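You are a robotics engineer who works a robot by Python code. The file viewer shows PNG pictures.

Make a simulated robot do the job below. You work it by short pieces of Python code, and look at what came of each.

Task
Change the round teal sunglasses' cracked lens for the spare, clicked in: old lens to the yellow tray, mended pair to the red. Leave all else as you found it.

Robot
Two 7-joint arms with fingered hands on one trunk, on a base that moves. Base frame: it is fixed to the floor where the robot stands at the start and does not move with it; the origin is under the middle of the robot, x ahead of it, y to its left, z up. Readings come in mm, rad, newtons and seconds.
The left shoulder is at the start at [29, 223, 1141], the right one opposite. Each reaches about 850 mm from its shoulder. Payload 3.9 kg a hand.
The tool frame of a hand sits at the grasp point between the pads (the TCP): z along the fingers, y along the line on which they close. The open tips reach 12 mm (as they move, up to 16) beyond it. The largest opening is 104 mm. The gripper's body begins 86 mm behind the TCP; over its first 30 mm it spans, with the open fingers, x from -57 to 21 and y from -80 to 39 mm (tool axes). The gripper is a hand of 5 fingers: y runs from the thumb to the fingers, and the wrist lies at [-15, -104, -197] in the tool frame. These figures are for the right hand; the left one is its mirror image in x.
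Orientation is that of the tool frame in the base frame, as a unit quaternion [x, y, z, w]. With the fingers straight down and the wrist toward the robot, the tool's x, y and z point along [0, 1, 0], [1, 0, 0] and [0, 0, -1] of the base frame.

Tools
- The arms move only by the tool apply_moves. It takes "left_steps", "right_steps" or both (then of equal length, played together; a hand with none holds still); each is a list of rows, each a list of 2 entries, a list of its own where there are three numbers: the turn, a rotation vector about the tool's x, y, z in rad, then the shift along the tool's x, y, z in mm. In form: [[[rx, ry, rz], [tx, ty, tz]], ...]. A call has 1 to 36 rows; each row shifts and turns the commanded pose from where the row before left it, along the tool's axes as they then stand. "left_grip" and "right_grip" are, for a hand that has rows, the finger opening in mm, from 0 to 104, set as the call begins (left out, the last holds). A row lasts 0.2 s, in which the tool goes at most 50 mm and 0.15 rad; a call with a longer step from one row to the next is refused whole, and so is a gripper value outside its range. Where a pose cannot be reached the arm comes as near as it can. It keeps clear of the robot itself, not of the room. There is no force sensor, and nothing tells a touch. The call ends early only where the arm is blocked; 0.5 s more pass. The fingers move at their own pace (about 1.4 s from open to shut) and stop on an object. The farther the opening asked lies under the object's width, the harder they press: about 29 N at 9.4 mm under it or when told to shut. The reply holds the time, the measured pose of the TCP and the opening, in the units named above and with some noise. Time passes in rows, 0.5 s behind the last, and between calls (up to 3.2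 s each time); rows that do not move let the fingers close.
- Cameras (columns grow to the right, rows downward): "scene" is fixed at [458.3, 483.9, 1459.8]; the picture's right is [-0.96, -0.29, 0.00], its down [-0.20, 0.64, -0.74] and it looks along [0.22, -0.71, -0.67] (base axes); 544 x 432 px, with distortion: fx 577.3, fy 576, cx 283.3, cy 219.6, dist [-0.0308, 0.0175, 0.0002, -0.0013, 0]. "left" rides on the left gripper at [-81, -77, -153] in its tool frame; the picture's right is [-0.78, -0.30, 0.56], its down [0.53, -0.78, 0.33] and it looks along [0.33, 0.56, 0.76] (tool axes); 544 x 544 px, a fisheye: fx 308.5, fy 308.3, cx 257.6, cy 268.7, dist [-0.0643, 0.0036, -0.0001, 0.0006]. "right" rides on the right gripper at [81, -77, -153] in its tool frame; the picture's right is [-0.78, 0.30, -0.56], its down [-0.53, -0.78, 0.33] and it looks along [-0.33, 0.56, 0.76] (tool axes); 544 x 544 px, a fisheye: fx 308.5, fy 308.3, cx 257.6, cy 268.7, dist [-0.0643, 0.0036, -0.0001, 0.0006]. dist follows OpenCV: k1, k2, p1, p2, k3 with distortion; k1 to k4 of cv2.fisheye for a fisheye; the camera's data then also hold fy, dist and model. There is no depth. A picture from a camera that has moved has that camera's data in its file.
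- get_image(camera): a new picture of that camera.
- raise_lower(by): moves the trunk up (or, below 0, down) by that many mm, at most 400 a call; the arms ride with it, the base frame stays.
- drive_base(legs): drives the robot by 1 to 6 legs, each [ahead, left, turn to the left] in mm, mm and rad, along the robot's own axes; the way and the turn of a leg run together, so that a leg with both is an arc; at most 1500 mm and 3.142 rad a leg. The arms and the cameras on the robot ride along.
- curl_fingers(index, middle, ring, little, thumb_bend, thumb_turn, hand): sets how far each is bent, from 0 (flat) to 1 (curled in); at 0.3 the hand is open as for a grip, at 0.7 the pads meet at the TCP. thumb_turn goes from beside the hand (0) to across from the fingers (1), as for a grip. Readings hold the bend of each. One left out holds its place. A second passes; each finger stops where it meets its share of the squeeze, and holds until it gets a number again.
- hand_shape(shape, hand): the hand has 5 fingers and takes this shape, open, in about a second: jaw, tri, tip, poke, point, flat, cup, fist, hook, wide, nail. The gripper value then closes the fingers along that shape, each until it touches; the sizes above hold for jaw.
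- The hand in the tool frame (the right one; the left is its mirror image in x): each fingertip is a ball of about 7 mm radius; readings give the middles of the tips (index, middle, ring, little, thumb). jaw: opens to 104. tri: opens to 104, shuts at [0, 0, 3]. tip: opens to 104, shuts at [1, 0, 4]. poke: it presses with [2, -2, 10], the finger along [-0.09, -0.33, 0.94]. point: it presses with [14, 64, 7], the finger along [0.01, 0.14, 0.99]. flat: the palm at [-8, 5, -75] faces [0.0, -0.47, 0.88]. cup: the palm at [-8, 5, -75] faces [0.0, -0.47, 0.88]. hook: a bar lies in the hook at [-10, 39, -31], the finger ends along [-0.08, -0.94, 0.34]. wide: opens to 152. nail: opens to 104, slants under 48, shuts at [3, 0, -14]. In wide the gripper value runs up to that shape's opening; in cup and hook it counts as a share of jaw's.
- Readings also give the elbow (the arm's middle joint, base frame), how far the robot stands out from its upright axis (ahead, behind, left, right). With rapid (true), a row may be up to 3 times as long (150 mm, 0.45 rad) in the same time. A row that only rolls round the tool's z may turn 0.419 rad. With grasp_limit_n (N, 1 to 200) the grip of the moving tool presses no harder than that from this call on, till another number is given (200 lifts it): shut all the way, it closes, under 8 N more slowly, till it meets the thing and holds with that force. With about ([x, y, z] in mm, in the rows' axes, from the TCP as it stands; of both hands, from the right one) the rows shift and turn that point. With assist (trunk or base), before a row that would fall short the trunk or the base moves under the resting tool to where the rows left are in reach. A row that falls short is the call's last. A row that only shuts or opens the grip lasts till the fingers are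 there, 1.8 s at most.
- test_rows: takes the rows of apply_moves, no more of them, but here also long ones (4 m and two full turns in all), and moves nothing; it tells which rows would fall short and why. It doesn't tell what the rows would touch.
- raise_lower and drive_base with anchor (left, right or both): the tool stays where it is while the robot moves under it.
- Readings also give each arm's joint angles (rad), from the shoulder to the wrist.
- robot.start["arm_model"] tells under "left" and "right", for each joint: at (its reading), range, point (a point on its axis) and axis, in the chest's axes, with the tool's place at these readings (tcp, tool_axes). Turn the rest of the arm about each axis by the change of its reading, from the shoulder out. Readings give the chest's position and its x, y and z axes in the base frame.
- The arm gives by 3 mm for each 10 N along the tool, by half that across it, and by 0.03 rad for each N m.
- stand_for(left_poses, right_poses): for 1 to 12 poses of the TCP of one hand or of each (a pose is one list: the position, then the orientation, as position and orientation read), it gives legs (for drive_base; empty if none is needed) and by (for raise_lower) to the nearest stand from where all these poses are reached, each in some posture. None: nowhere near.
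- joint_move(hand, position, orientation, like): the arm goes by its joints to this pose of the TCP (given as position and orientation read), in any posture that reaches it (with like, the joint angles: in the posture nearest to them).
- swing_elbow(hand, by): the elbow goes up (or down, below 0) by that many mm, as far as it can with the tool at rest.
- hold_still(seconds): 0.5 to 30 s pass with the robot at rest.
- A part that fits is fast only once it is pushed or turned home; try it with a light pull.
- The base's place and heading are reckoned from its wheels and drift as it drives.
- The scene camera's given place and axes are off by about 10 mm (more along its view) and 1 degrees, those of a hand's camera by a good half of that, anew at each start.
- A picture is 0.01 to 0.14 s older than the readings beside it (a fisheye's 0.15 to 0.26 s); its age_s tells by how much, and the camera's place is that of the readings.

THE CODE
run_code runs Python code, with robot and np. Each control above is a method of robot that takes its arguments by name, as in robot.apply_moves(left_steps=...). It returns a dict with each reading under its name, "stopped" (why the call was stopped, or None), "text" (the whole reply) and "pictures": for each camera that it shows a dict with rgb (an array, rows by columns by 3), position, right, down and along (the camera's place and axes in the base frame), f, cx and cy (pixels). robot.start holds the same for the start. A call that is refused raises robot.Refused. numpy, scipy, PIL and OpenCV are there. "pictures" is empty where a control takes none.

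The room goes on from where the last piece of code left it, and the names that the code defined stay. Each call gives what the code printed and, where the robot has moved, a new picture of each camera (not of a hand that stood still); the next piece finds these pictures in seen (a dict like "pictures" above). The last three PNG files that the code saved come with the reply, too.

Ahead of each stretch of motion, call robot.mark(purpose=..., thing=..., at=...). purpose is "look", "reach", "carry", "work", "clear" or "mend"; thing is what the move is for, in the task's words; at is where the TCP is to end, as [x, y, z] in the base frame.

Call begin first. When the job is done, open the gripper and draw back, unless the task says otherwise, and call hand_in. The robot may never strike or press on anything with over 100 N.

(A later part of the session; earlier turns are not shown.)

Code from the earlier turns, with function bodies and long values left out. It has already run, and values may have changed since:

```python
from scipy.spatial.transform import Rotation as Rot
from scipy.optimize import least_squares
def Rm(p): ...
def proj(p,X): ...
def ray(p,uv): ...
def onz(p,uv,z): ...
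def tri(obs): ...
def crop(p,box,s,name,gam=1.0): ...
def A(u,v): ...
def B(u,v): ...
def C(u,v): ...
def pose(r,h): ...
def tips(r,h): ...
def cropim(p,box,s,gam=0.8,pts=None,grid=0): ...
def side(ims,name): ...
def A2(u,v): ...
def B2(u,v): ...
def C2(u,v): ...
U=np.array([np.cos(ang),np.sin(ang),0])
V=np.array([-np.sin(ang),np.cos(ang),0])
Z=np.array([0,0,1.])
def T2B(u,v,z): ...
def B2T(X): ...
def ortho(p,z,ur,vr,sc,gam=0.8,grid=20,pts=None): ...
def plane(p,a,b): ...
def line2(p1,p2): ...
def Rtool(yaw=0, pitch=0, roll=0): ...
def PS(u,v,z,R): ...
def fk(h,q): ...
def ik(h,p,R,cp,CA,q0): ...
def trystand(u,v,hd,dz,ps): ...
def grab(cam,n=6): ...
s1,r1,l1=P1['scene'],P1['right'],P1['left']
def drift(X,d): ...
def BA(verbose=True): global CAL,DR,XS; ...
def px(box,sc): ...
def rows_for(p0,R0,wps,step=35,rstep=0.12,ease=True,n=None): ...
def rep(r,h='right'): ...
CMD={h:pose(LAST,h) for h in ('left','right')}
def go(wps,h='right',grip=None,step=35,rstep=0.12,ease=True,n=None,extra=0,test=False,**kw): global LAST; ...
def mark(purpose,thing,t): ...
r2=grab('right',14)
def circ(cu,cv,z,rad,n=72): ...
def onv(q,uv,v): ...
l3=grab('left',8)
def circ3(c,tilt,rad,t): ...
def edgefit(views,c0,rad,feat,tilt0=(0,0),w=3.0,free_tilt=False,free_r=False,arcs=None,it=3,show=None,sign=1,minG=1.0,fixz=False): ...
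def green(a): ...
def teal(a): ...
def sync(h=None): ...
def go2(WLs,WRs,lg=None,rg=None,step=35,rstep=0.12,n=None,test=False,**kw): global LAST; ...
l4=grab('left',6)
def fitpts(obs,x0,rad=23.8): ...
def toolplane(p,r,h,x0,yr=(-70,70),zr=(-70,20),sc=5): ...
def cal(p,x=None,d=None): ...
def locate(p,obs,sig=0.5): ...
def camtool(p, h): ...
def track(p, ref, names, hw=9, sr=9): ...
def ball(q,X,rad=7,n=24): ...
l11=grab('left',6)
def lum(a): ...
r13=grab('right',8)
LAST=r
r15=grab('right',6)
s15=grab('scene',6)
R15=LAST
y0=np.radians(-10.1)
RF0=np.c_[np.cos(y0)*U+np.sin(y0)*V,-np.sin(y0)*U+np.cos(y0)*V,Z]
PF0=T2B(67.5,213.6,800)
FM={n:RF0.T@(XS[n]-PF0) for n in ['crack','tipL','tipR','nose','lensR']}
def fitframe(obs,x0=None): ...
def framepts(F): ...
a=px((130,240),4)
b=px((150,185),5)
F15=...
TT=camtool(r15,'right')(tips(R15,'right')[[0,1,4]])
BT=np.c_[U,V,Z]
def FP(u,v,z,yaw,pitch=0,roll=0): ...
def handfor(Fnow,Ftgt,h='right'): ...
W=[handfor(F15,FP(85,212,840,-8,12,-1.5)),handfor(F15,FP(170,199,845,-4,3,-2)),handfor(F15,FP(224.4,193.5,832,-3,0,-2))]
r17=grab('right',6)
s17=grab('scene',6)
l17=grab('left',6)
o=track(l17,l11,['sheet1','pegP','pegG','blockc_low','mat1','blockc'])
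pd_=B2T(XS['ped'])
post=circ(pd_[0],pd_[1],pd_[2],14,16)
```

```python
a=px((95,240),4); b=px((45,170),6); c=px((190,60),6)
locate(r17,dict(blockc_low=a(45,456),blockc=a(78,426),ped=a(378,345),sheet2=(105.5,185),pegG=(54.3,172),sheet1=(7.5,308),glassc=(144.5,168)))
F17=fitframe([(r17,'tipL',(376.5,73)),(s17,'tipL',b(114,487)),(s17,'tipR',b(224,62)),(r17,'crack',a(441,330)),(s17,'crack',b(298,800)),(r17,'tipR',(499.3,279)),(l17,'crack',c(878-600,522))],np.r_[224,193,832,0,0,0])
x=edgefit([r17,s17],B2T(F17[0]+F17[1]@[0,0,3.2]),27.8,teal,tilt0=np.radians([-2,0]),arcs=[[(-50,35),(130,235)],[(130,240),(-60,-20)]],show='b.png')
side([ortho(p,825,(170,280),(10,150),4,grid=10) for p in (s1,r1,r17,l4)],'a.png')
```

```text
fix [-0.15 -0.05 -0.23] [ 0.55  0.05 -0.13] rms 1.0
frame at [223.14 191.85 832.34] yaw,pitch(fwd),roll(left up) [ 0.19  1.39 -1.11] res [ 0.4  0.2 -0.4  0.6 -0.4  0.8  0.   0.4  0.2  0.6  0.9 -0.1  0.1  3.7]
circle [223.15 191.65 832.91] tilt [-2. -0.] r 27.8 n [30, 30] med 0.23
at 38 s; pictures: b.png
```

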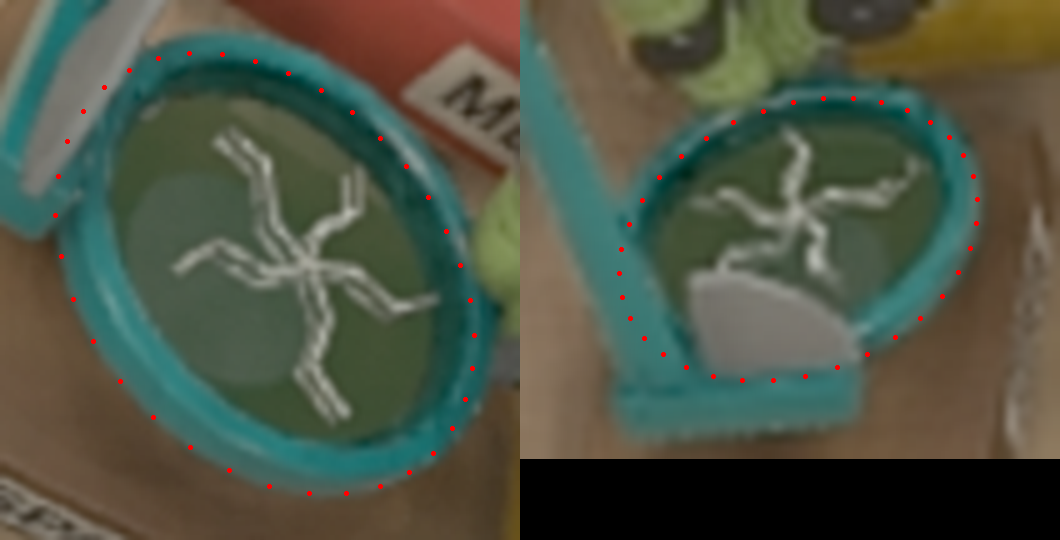

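```python
W=[handfor(F17,FP(224.4,193.5,822.3,0,0,-2))]
mark('carry','round teal sunglasses',W[-1][0])
r=go(W,n=4)
r18=grab('right',6); s18=grab('scene',6); l18=grab('left',6); R18=LAST
o=track(r18,r17,['sheet1','sheet2','pegG','blockc_low','blockc','glassc','knob']); print(list(o)); locate(r18,o)
side([cropim(r18,(95,240,365,460),4,gam=.55,grid=10,pts=proj(cal(r18),post))],'a.png')
side([cropim(s18,(45,170,145,350),6,gam=.55,grid=10),cropim(l18,(190,60,300,210),6,gam=.55,grid=10)],'b.png')
side([ortho(p,825,(170,280),(10,150),2.6,grid=10) for p in (s1,r1,r17,l4)],'c.png')
```

```text
stopped None | t 38.8 right T [230.88 159.44 839.9 ] yaw -2.4 z [0.331, -0.096, -0.939] open 1.5 elbow [-216.  107.  894.] q [0.654, 0.37, -0.597, 1.686, 0.288, -1.028, 0.309]
  tips [[8.2, 2.9, 2.7], [-9.0, 9.0, 3.4], [-24.6, -5.4, -65.0], [-36.8, -4.6, -69.8], [0.3, -4.0, 0.7]] bend [0.71, 0.68, 1.0, 1.0, 0.7, 1.0]
  err [-0.93  0.12  1.97] rot [-0.02  0.21 -0.11]
['sheet2', 'pegG', 'blockc_low', 'blockc', 'glassc', 'knob']
fix [-0.09 -0.04 -0.1 ] [-0.1  -0.48 -0.03] rms 0.24
at 39 s; pictures: scene, right, a.png, b.png, c.png
```

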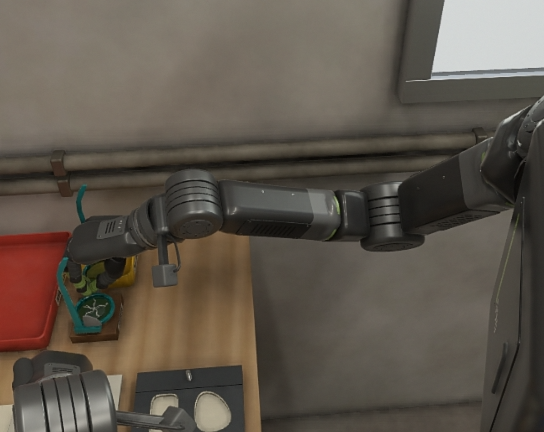

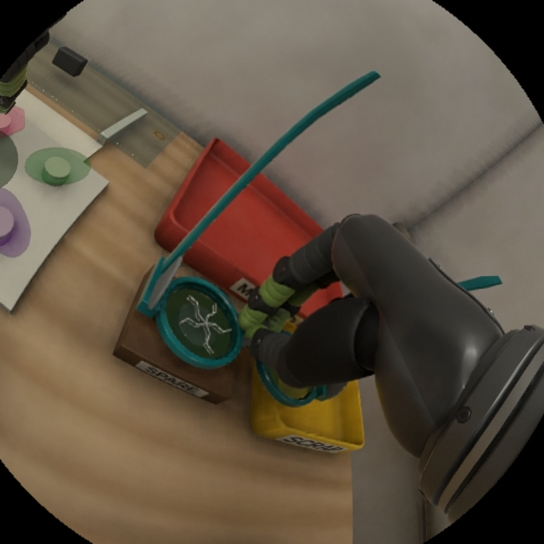

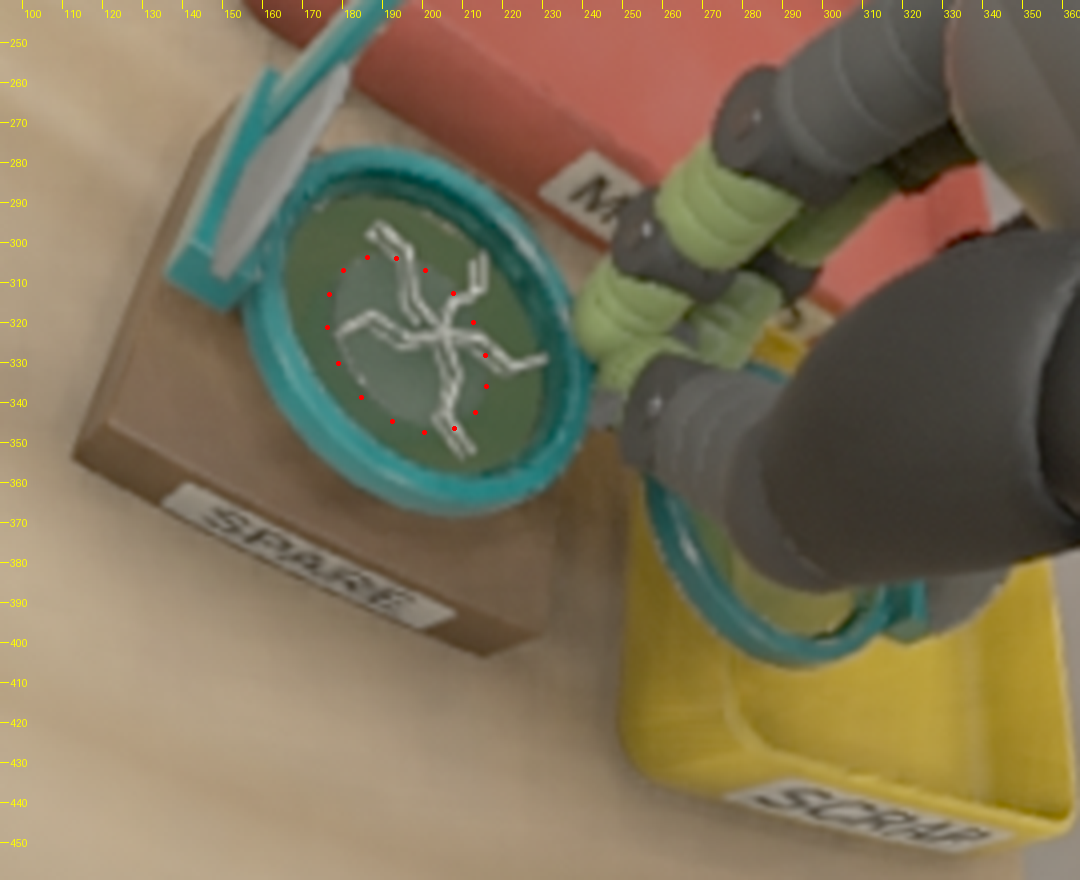

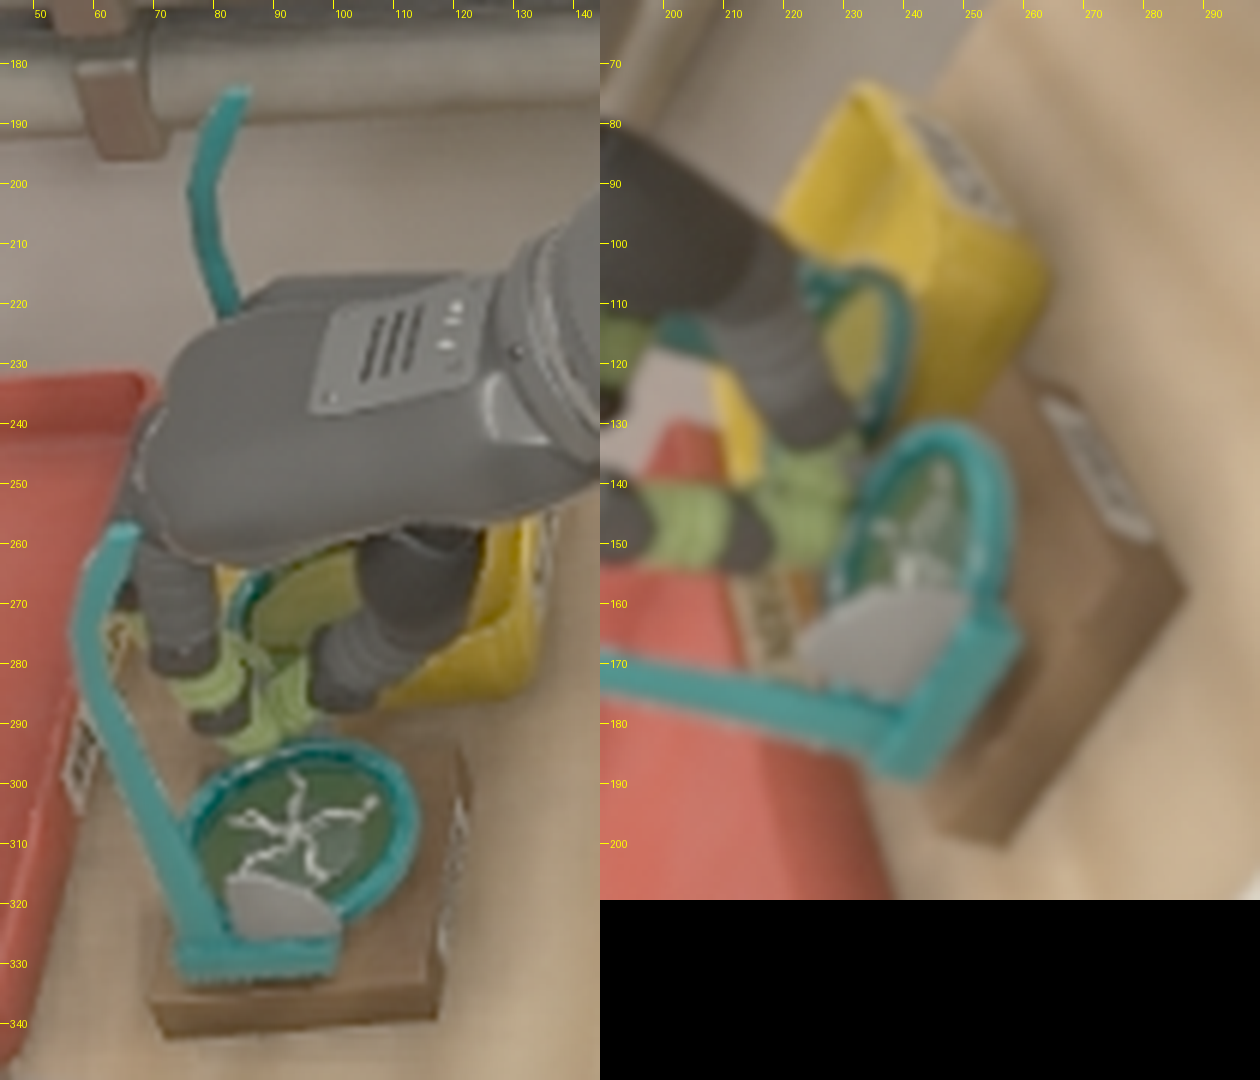

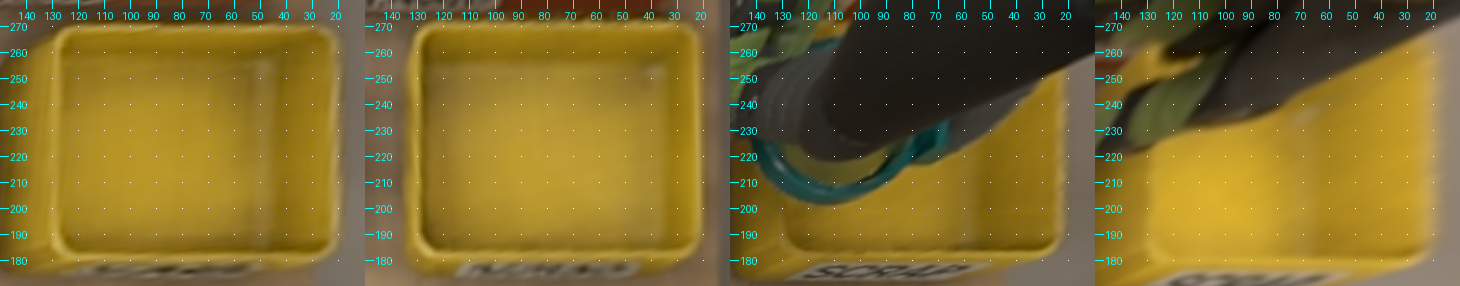

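```python
cR=B2T(CMD['right'][0]); Rc=CMD['right'][1]
r=go([(cR+[0,0,-4.2],Rc)],n=2)
r19=grab('right',6); s19=grab('scene',6); l19=grab('left',6); R19=LAST
o=track(r19,r17,['sheet1','sheet2','pegG','blockc_low','blockc','glassc','knob']); print(list(o)); locate(r19,o)
side([cropim(r19,(95,240,365,460),4,gam=.55,grid=10,pts=proj(cal(r19),post))],'a.png')
side([cropim(s19,(45,170,145,350),6,gam=.55,grid=10),cropim(l19,(190,60,300,210),6,gam=.55,grid=10)],'b.png')
side([cropim(r19,(355,55,395,95),8,grid=10),cropim(r19,(475,262,515,302),8,grid=10)],'c.png')
```

```text
stopped None | t 39.5 right T [230.47 159.51 839.4 ] yaw -2.3 z [0.335, -0.098, -0.937] open 1.4 elbow [-215.  110.  892.] q [0.649, 0.37, -0.597, 1.686, 0.283, -1.021, 0.309]
  tips [[8.2, 2.9, 2.7], [-9.0, 9.0, 3.4], [-24.6, -5.4, -65.0], [-36.8, -4.6, -69.8], [0.3, -4.0, 0.7]] bend [0.71, 0.68, 1.0, 1.0, 0.7, 1.0]
  err [-1.34  0.19  5.67] rot [-0.07 -0.06 -0.03]
['sheet2', 'pegG', 'blockc_low', 'blockc', 'glassc', 'knob']
fix [-0.05  0.02 -0.04] [ 0.22 -0.71  0.44] rms 0.33
at 40 s; pictures: scene, a.png, b.png, c.png
```

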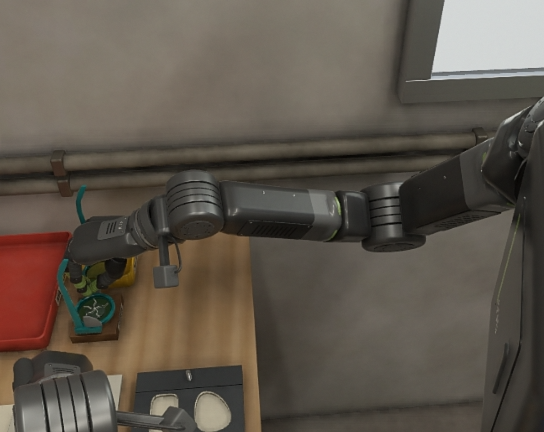

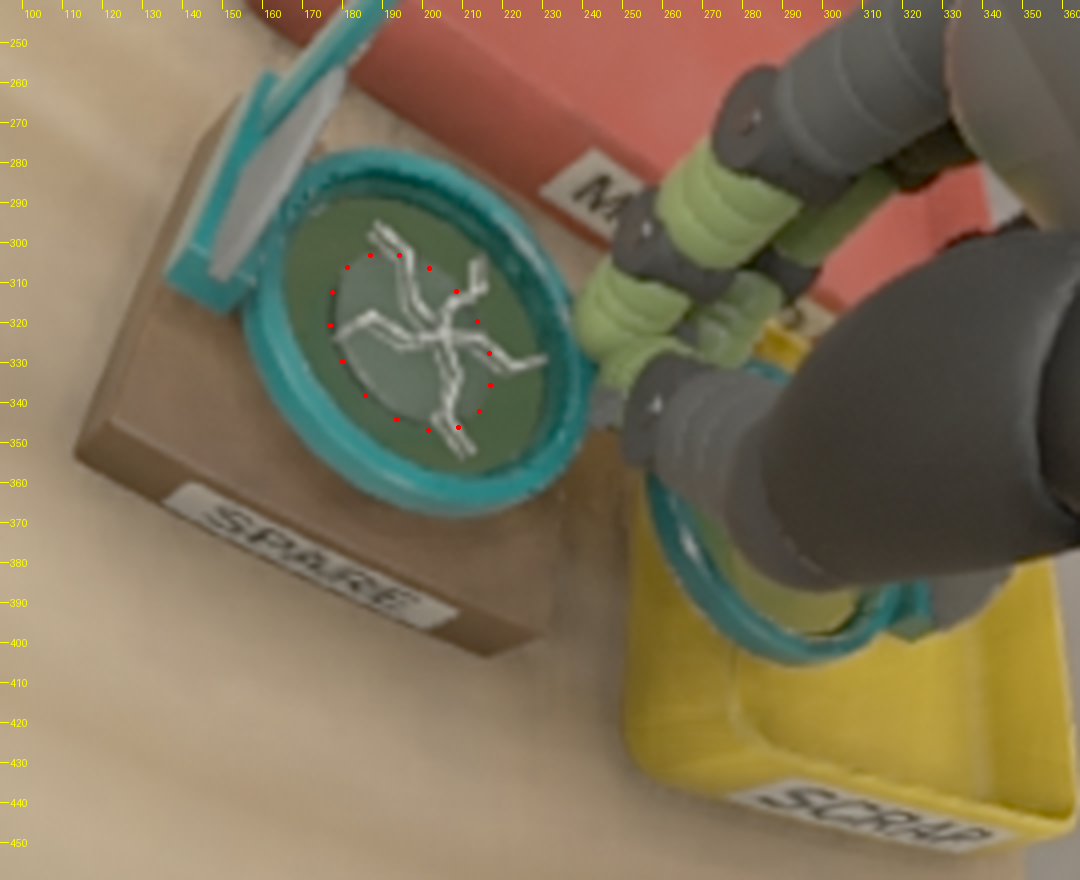

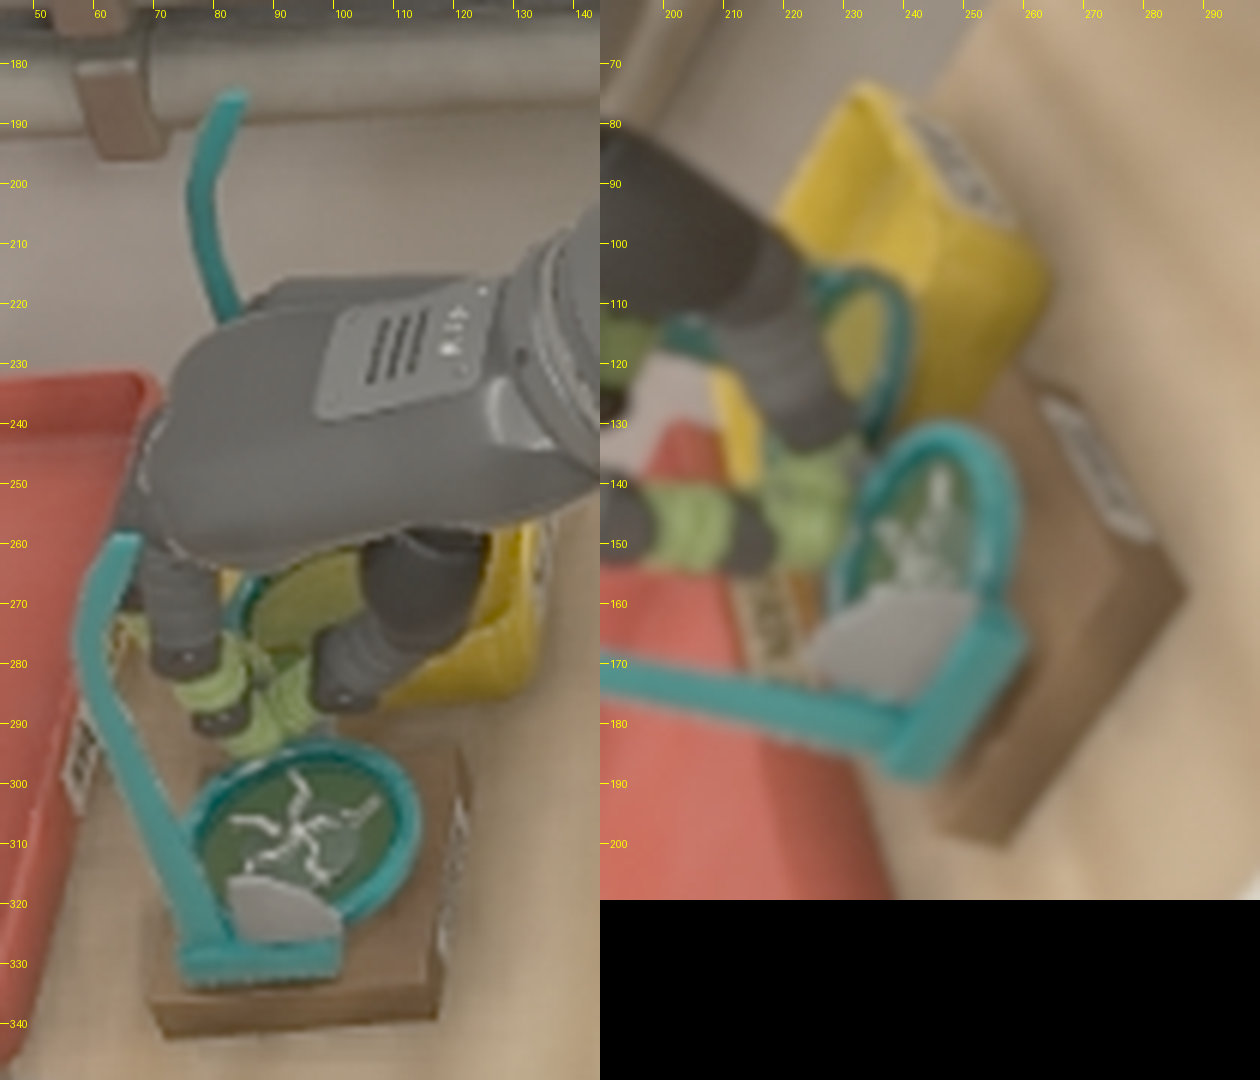

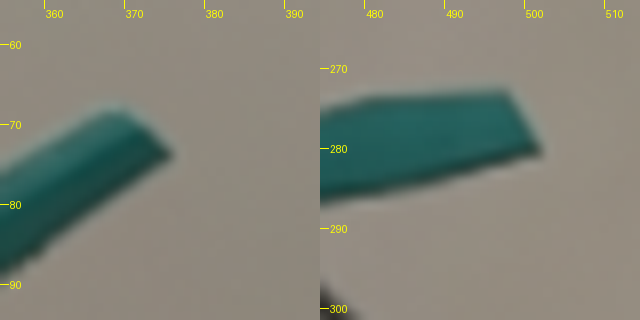

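```python
a=px((95,240),4); b=px((45,170),6); c=px((190,60),6)
F19=fitframe([(r19,'tipL',(372.5,70.8)),(s19,'tipL',b(125,540)),(s19,'tipR',b(233,96)),(r19,'crack',a(441,333)),(s19,'crack',b(298,828)),(r19,'tipR',(499.8,276.6)),(l19,'crack',c(922-600,557))],np.r_[224,193,825,0,0,0])
l19['fix']=l17['fix']
print(B2T(tri([(cal(r19),a(441,333)),(cal(s19),b(298,828)),(cal(l19),c(922-600,557))])[0]))
side([cropim(r19,(120,240,365,420),3,gam=.6,pts=proj(cal(r19),framepts(F19))),cropim(s19,(55,240,135,345),6,gam=.6,pts=proj(cal(s19),framepts(F19))),cropim(l19,(205,90,290,200),6,gam=.6,pts=proj(cal(l19),framepts(F19)))],'a.png')
```

```text
frame at [223.85 194.11 825.55] yaw,pitch(fwd),roll(left up) [-0.15  0.39 -2.64] res [ 0.   0.3 -0.1 -0.2 -0.1  0.3 -0.3  0.4  0.6  0.2  0.6 -0.2 -1.1  3.3]
[223.84 190.54 827.41]
at 40 s; pictures: a.png
```

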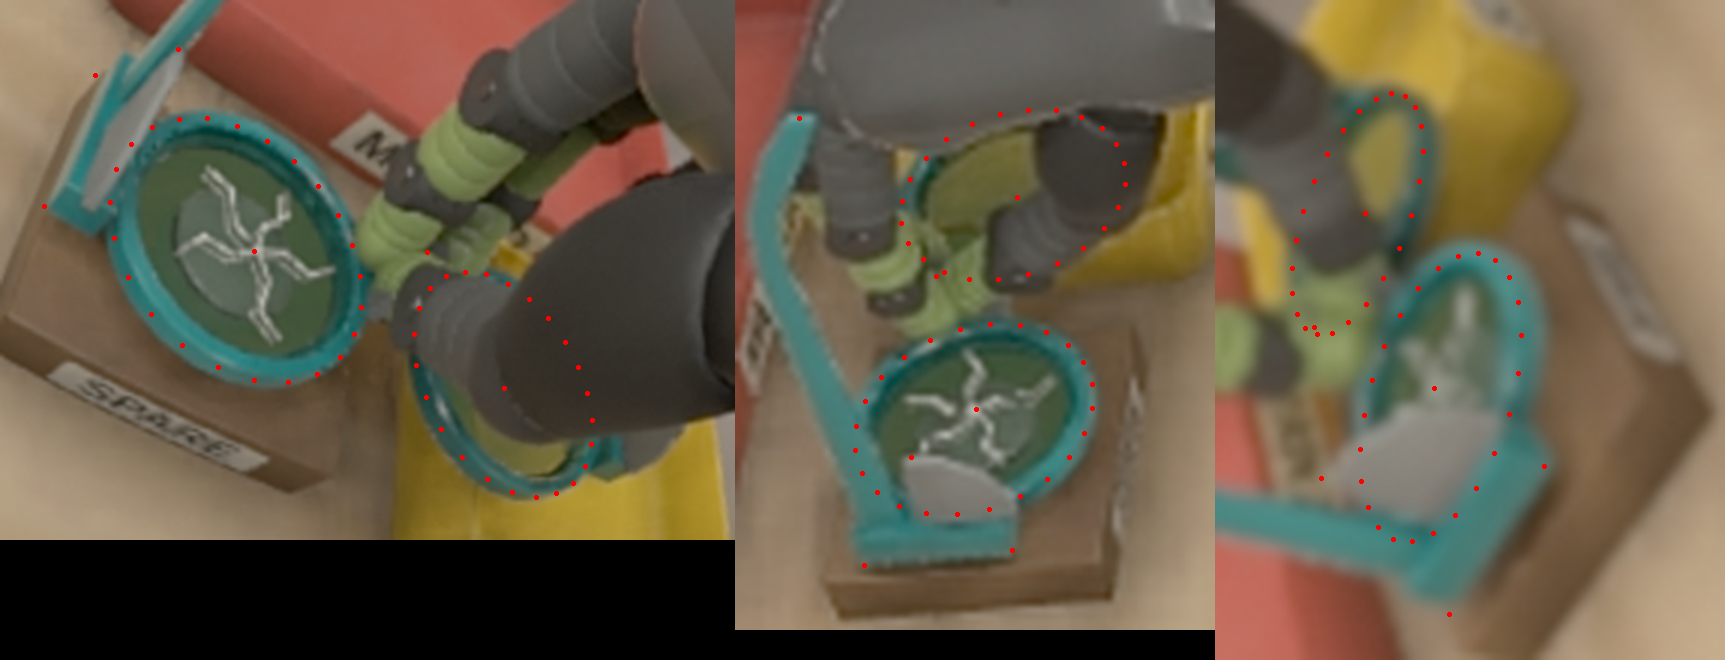

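```python
def rollabout(deg,piv,dz=0):
    p,R=CMD['right']; D=Rot.from_rotvec(np.radians(deg)*U).as_matrix(); c=T2B(*piv)
    return B2T(c+D@(p-c))+[0,0,dz],D@R
W=[rollabout(-3.2,(224,129,827),-1.0)]
mark('work','cracked lens',W[0][0])
r=go(W,n=3)
def look(tag):
    global rr,ss,ll
    rr=grab('right',6); ss=grab('scene',6); ll=grab('left',6); ll['fix']=l17['fix']
    o=track(rr,r17,['sheet1','sheet2','pegG','blockc_low','blockc','glassc','knob']); locate(rr,o)
    side([cropim(rr,(120,240,330,420),4,gam=.6,grid=10),cropim(ss,(55,240,135,345),6,gam=.6,grid=10),cropim(ll,(205,90,290,200),5,gam=.6,grid=10)],'a.png')
    return rr,ss,ll
V20=look('20')
```

```text
stopped None | t 40.5 right T [232.26 160.37 838.7 ] yaw -1.2 z [0.337, -0.153, -0.929] open 1.5 elbow [-215.  112.  889.] q [0.648, 0.363, -0.616, 1.695, 0.223, -1.03, 0.307]
  tips [[7.5, 4.3, 3.2], [-8.8, 9.6, 3.5], [-24.6, -5.4, -65.0], [-36.8, -4.6, -69.8], [0.3, -4.0, 0.7]] bend [0.71, 0.68, 1.0, 1.0, 0.71, 1.0]
  err [0.45 0.73 7.67] rot [-0.11 -0.24 -0.14]
fix [-0.34 -0.1  -0.33] [ 0.61 -0.34 -0.33] rms 0.67
at 41 s; pictures: scene, right, a.png
```

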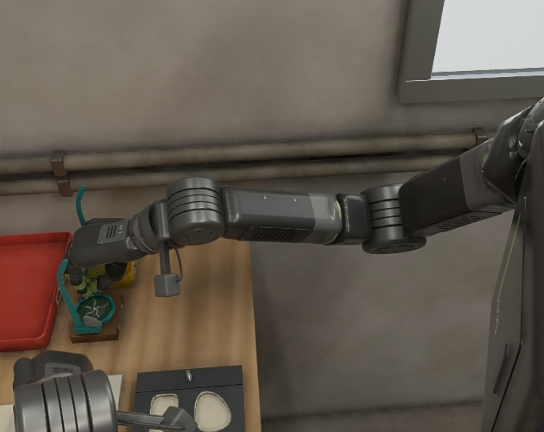

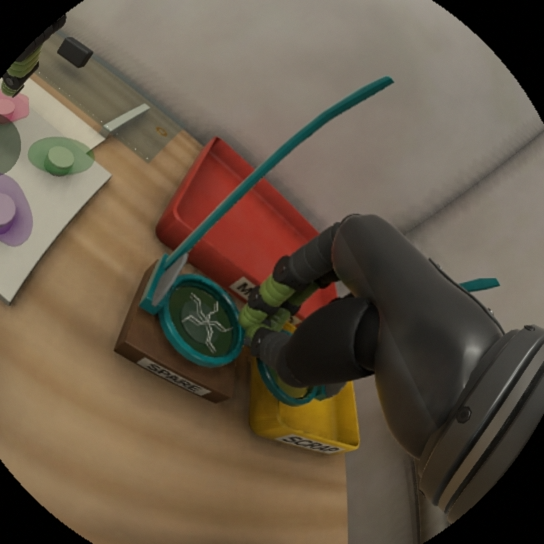

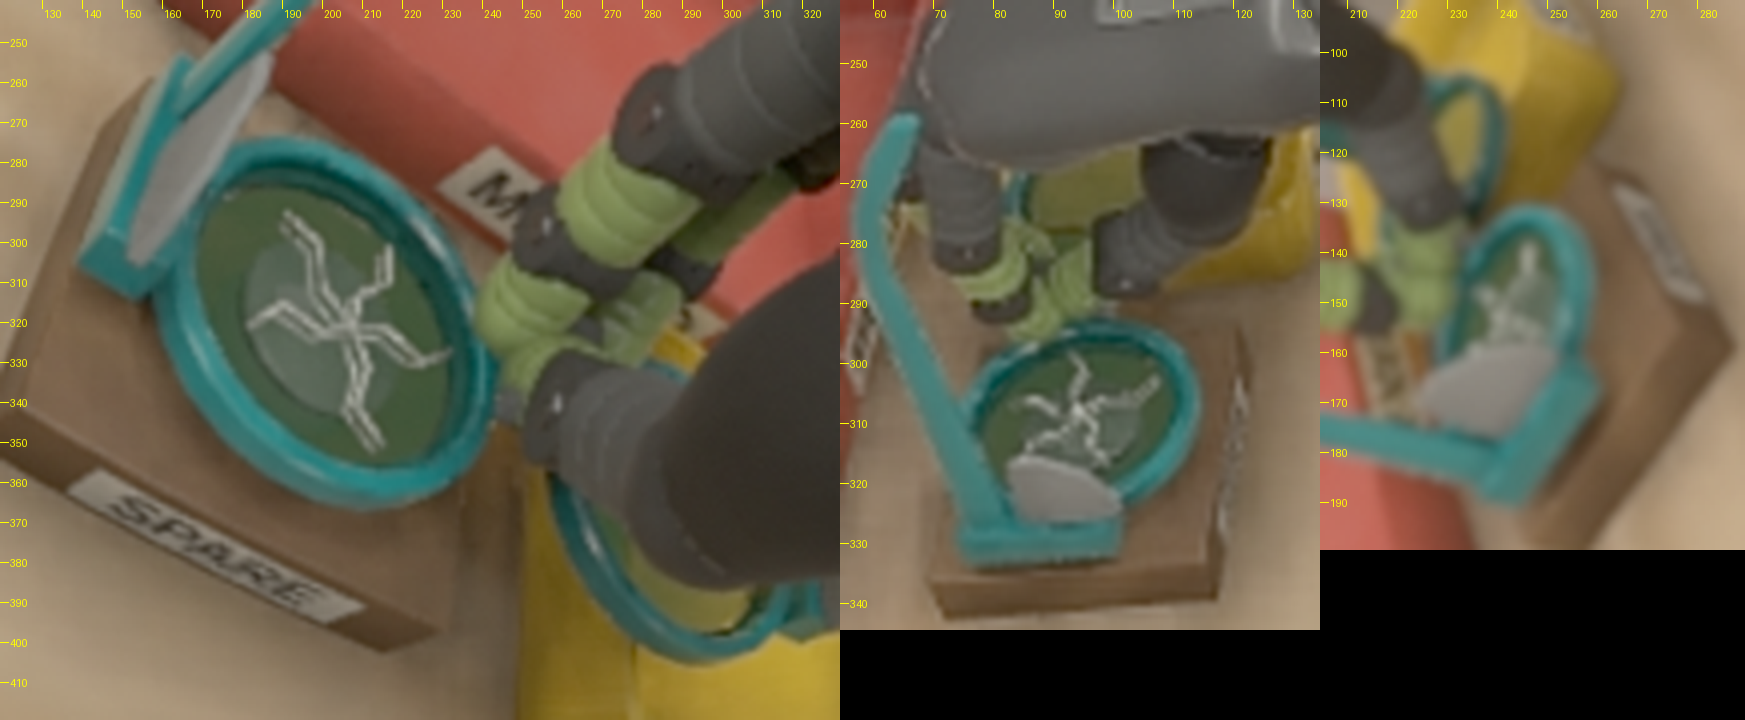

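```python
a=px((400,85),8); b=px((160,280),10); c=px((175,250),11); d=px((0,325),7)
for nm,o in dict(centre=[(l3,a(470,452)),(r2,b(592,587)),(s1,c(350,802)),(r1,d(422,338))],near=[(l3,a(524,228)),(r2,b(597,835)),(s1,c(493,762)),(r1,d(438,443))],left=[(l3,a(680,492)),(r2,b(368,598)),(s1,c(405,900)),(r1,d(353,337))][:3],farleft=[(r2,b(487,368)),(s1,c(256,865)),(r1,d(362,240))],farright=[(r2,b(707,428)),(s1,c(235,765)),(r1,d(465,250))]).items():
    X,e=tri([(cal(p),u) for p,u in o]); print(nm,B2T(X),np.array(e).tolist())
side([cropim(V20[0],(150,265,255,375),9,gam=.6,grid=10),cropim(r15,(150,265,255,375),9,gam=.6,grid=10)],'a.png')
```

```text
centre [ 67.16 211.03 801.68] [[-0.0, 1.1], [-0.5, 0.2], [0.2, -0.5], [-0.1, -0.0]]
near [ 49.1  207.61 803.67] [[-0.2, 1.7], [-0.8, -0.3], [-0.4, -0.6], [-0.0, 1.5]]
left [ 60.44 227.62 801.5 ] [[0.3, 0.7], [-0.6, 0.6], [-0.2, -0.4]]
farleft [ 80.2  222.37 802.7 ] [[0.8, 0.5], [-0.6, 0.3], [-0.3, 0.5]]
farright [ 82.65 204.16 801.41] [[-0.1, 0.0], [0.0, -0.0], [0.0, -0.1]]
at 41 s; pictures: a.png
```

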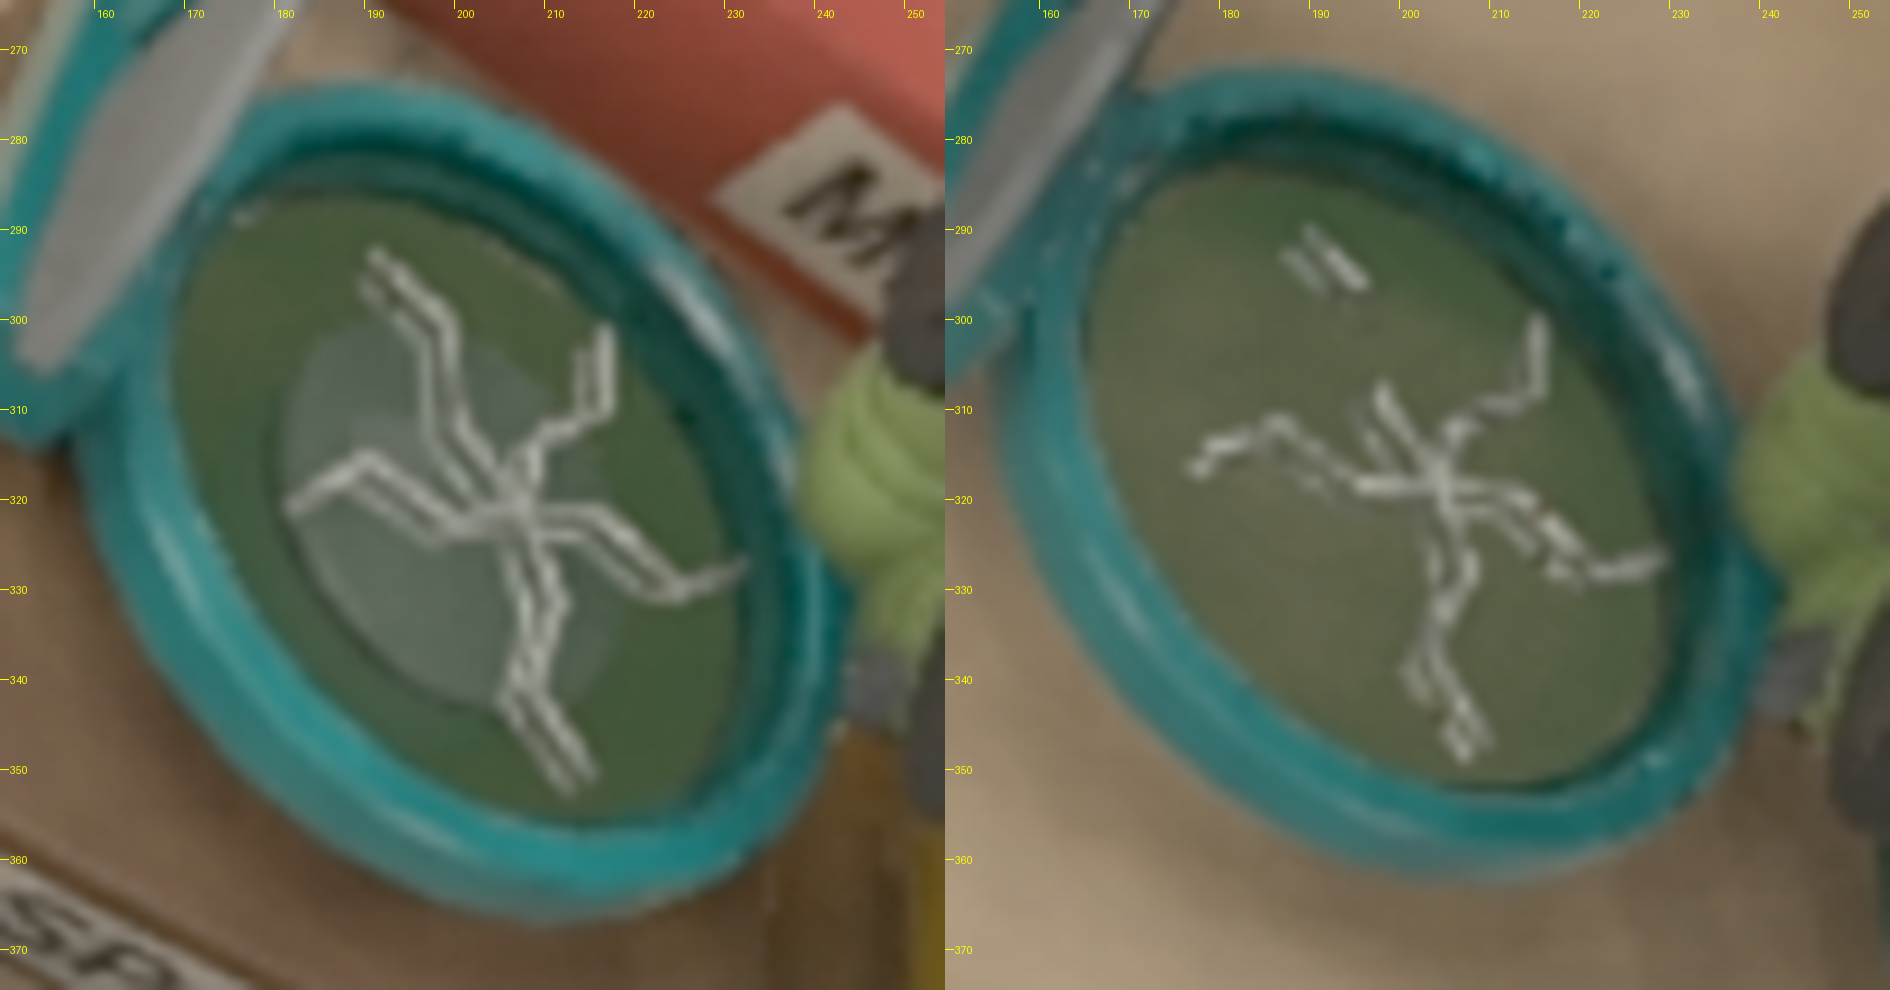

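```python
cR=B2T(CMD['right'][0]); Rc=CMD['right'][1]
mark('work','cracked lens',cR+[1.5,-0.5,-4.5])
r=go([(cR+[1.5,-0.5,-4.5],Rc)],n=3)
V21=look('21')
```

```text
stopped None | t 41.3 right T [232.56 160.57 838.6 ] yaw -1.2 z [0.344, -0.153, -0.926] open 1.5 elbow [-215.  114.  891.] q [0.646, 0.363, -0.616, 1.691, 0.22, -1.021, 0.307]
  tips [[7.5, 4.3, 3.2], [-8.8, 9.6, 3.5], [-24.6, -5.4, -65.0], [-36.8, -4.6, -69.8], [0.3, -4.0, 0.7]] bend [0.71, 0.67, 1.0, 1.0, 0.71, 1.0]
  err [-0.75  1.42 12.07] rot [ 0.03 -0.65 -0.08]
fix [-0.22 -0.05 -0.12] [ 0.53 -0.63  0.18] rms 0.68
at 41 s; pictures: scene, a.png
```

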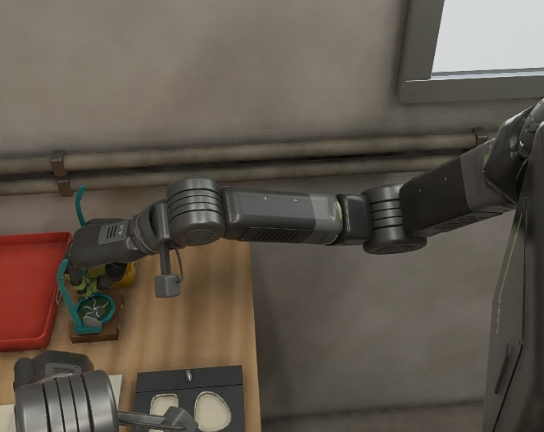

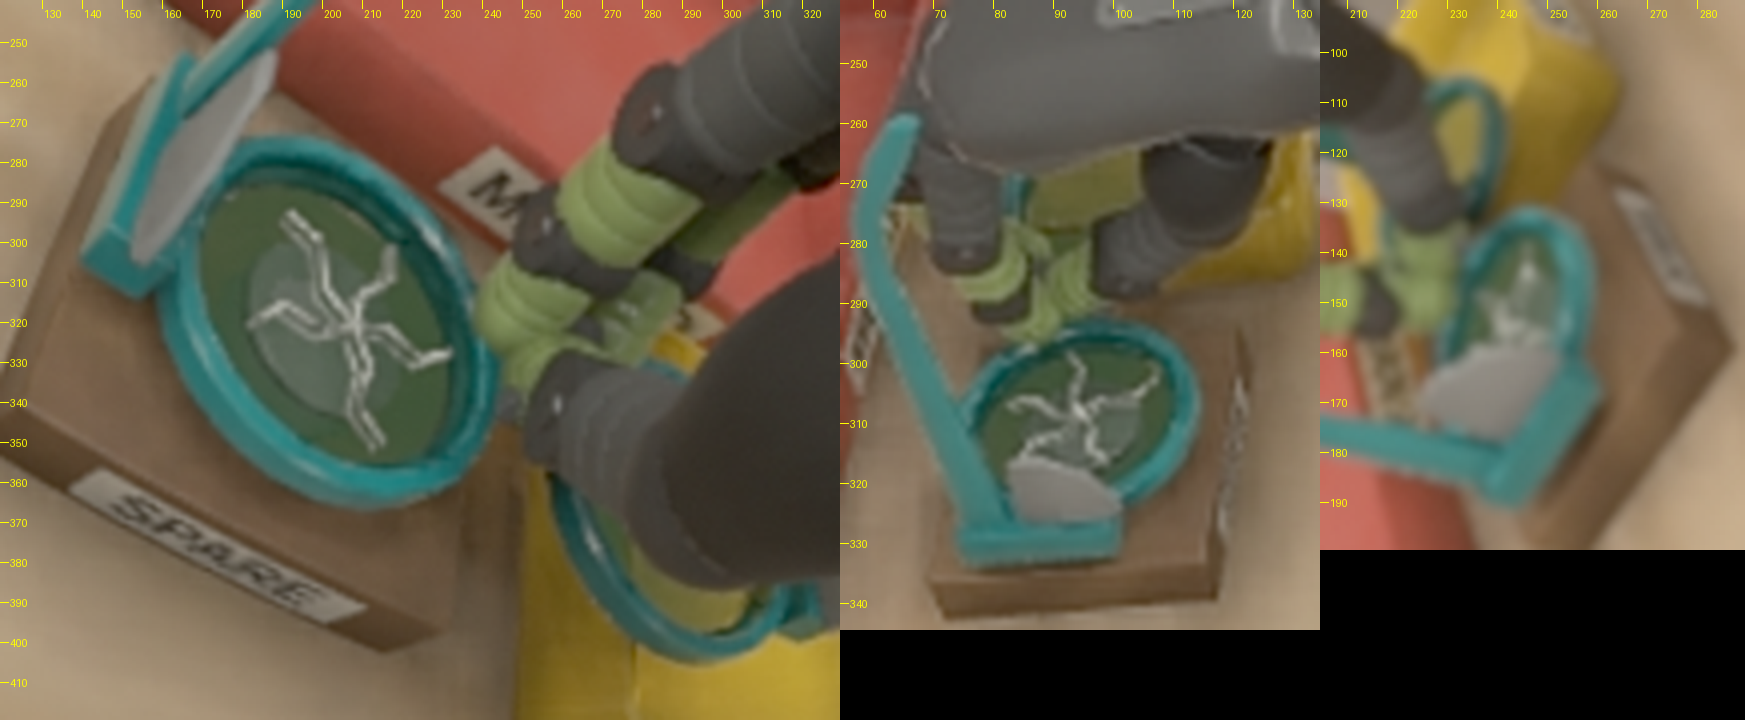

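```python
cR=B2T(CMD['right'][0]); Rc=CMD['right'][1]
r=go([(cR+[0.6,-0.2,-4.6],Rc)],n=3)
V22=look('22')
```

```text
stopped None | t 42.2 right T [232.47 160.61 837.1 ] yaw -1.1 z [0.35, -0.156, -0.924] open 1.6 elbow [-219.  112.  890.] q [0.644, 0.361, -0.616, 1.684, 0.216, -1.009, 0.307]
  tips [[7.5, 4.3, 3.2], [-8.8, 9.6, 3.5], [-24.6, -5.4, -65.0], [-36.8, -4.6, -69.8], [-1.0, -3.6, 1.2]] bend [0.71, 0.67, 1.0, 1.0, 0.71, 1.0]
  err [-1.44  1.66 15.17] rot [ 0.02 -1.06 -0.08]
fix [-0.15 -0.06 -0.06] [ 0.47 -0.59 -0.01] rms 0.7
at 42 s; pictures: scene, a.png
```

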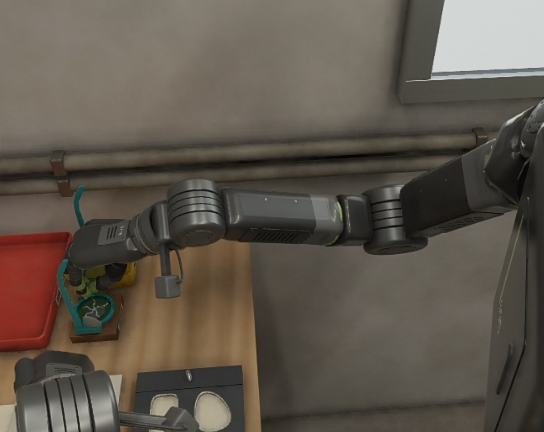

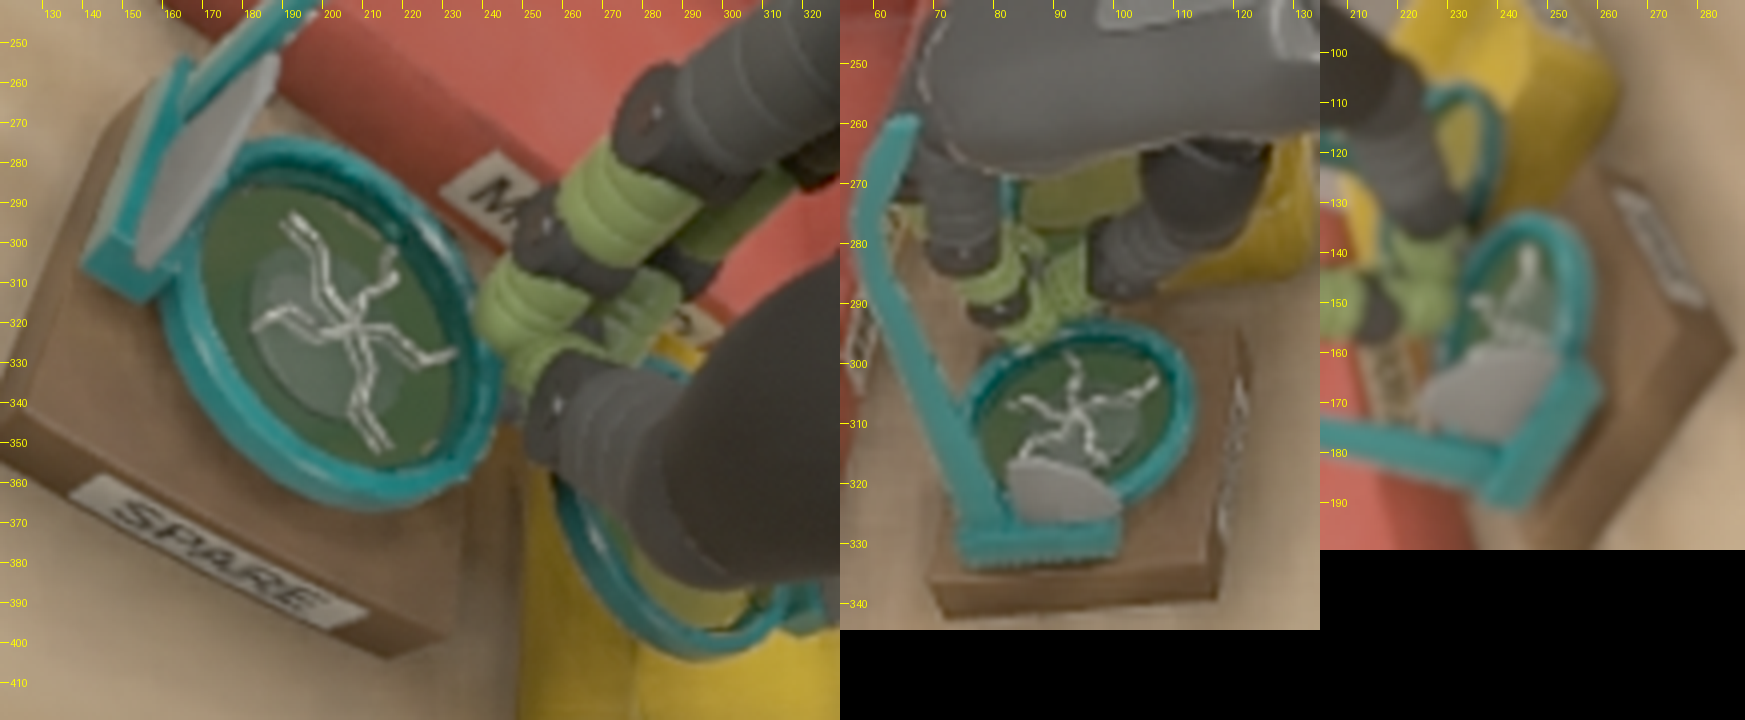

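```python
rr,ss,ll=V22
side([cropim(rr,(375,60,415,100),8,grid=10),cropim(rr,(475,262,515,302),8,grid=10),cropim(ss,(50,175,100,270),6,grid=10)],'a.png')
```

```text
at 42 s; pictures: a.png
```

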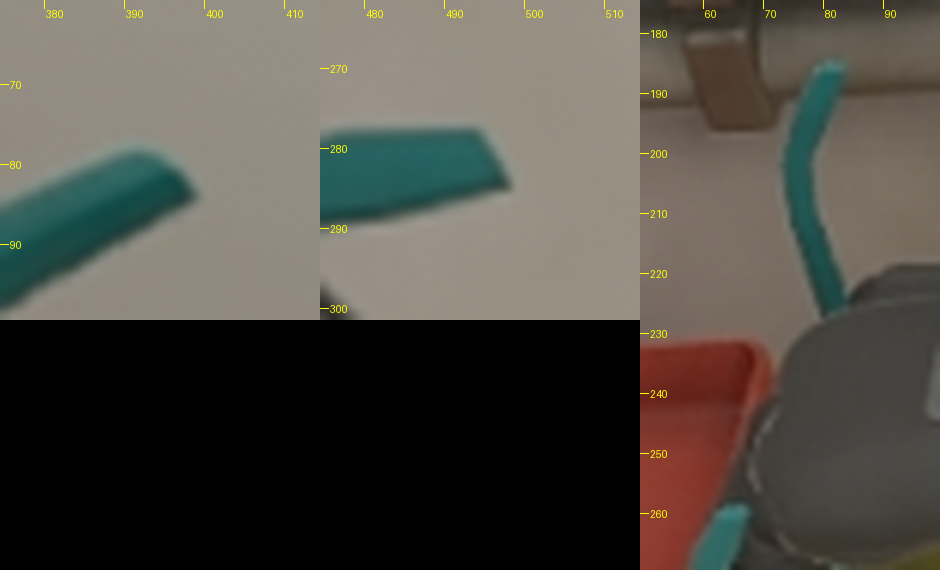

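```python
a=px((120,240),4); b=px((55,240),6)
F22=fitframe([(rr,'tipL',(395.3,81)),(ss,'tipL',b(903-840,120)),(ss,'tipR',(81.2,185.5)),(rr,'crack',a(354,326)),(ss,'crack',b(1074-840,410)),(rr,'tipR',(496.2,281.2))],np.r_[224,193,825,0,0,0])
def grasp_of(F,p,r,h='right'):
    P,R=pose(r,h); f=camtool(p,h); P2=f(P); R2=(f(P+R.T*100)-P2).T/100
    return R2.T@(F[0]-P2), R2.T@F[1]
def handat(G,Ft): R=Ft[1]@G[1].T; return B2T(Ft[0]-R@G[0]),R
GR=grasp_of(F22,rr,LAST); print(GR[0])
W=[handat(GR,FP(224.5,193,838,1,0,-2)),handat(GR,FP(225,150,841,0,0,-1)),handat(GR,FP(226,98,834,0,0,0))]
print([w[0] for w in W])
cp1=np.array(LAST['chest position']); CA1=np.array(LAST['chest axes']).T
q,e,pp=ik('right',T2B(*W[-1][0]),W[-1][1],cp1,CA1,np.array(LAST['right_joint angles'])); print(q,e,B2T(pp).round())
go(W,test=True,step=22)
```

```text
frame at [225.14 194.23 825.36] yaw,pitch(fwd),roll(left up) [ 0.85  0.36 -2.89] res [ 0.1  0.2 -0.2  0.4 -0.3  0.7 -0.  -0.2  0.3  0.1  0.4 -0. ]
[ 34.26 -12.71   3.67]
[array([232.61, 159.34, 850.23]), array([232.52, 115.99, 852.64]), array([233.52,  63.79, 845.04])]
[ 0.71  0.5  -0.54  1.52  0.5  -0.86  0.15] 0.01544738457889844 [[-319.  347. 1141.]
 [-347.  283. 1141.]
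 [-317.  219. 1072.]
 [-229.   72.  918.]
 [-132.   65.  932.]
 [  65.   77.  991.]
 [ 111.   70.  963.]]
[[234. 159. 822.]
 [233. 159. 836.]
 [233. 159. 849.]
 [233. 151. 852.]
 [232. 127. 853.]
 [233. 106. 852.]
 [233.  89. 850.]
 [233.  74. 848.]
 [234.  64. 845.]]
every row is in reach
right fingertips at the last pose, as now bent (base frame): [[929.0, -15.0, 845.0], [940.0, -29.0, 848.0], [906.0, -52.0, 908.0], [908.0, -63.0, 913.0], [925.0, -26.0, 845.0]]
at 42 s; pictures: scene
```

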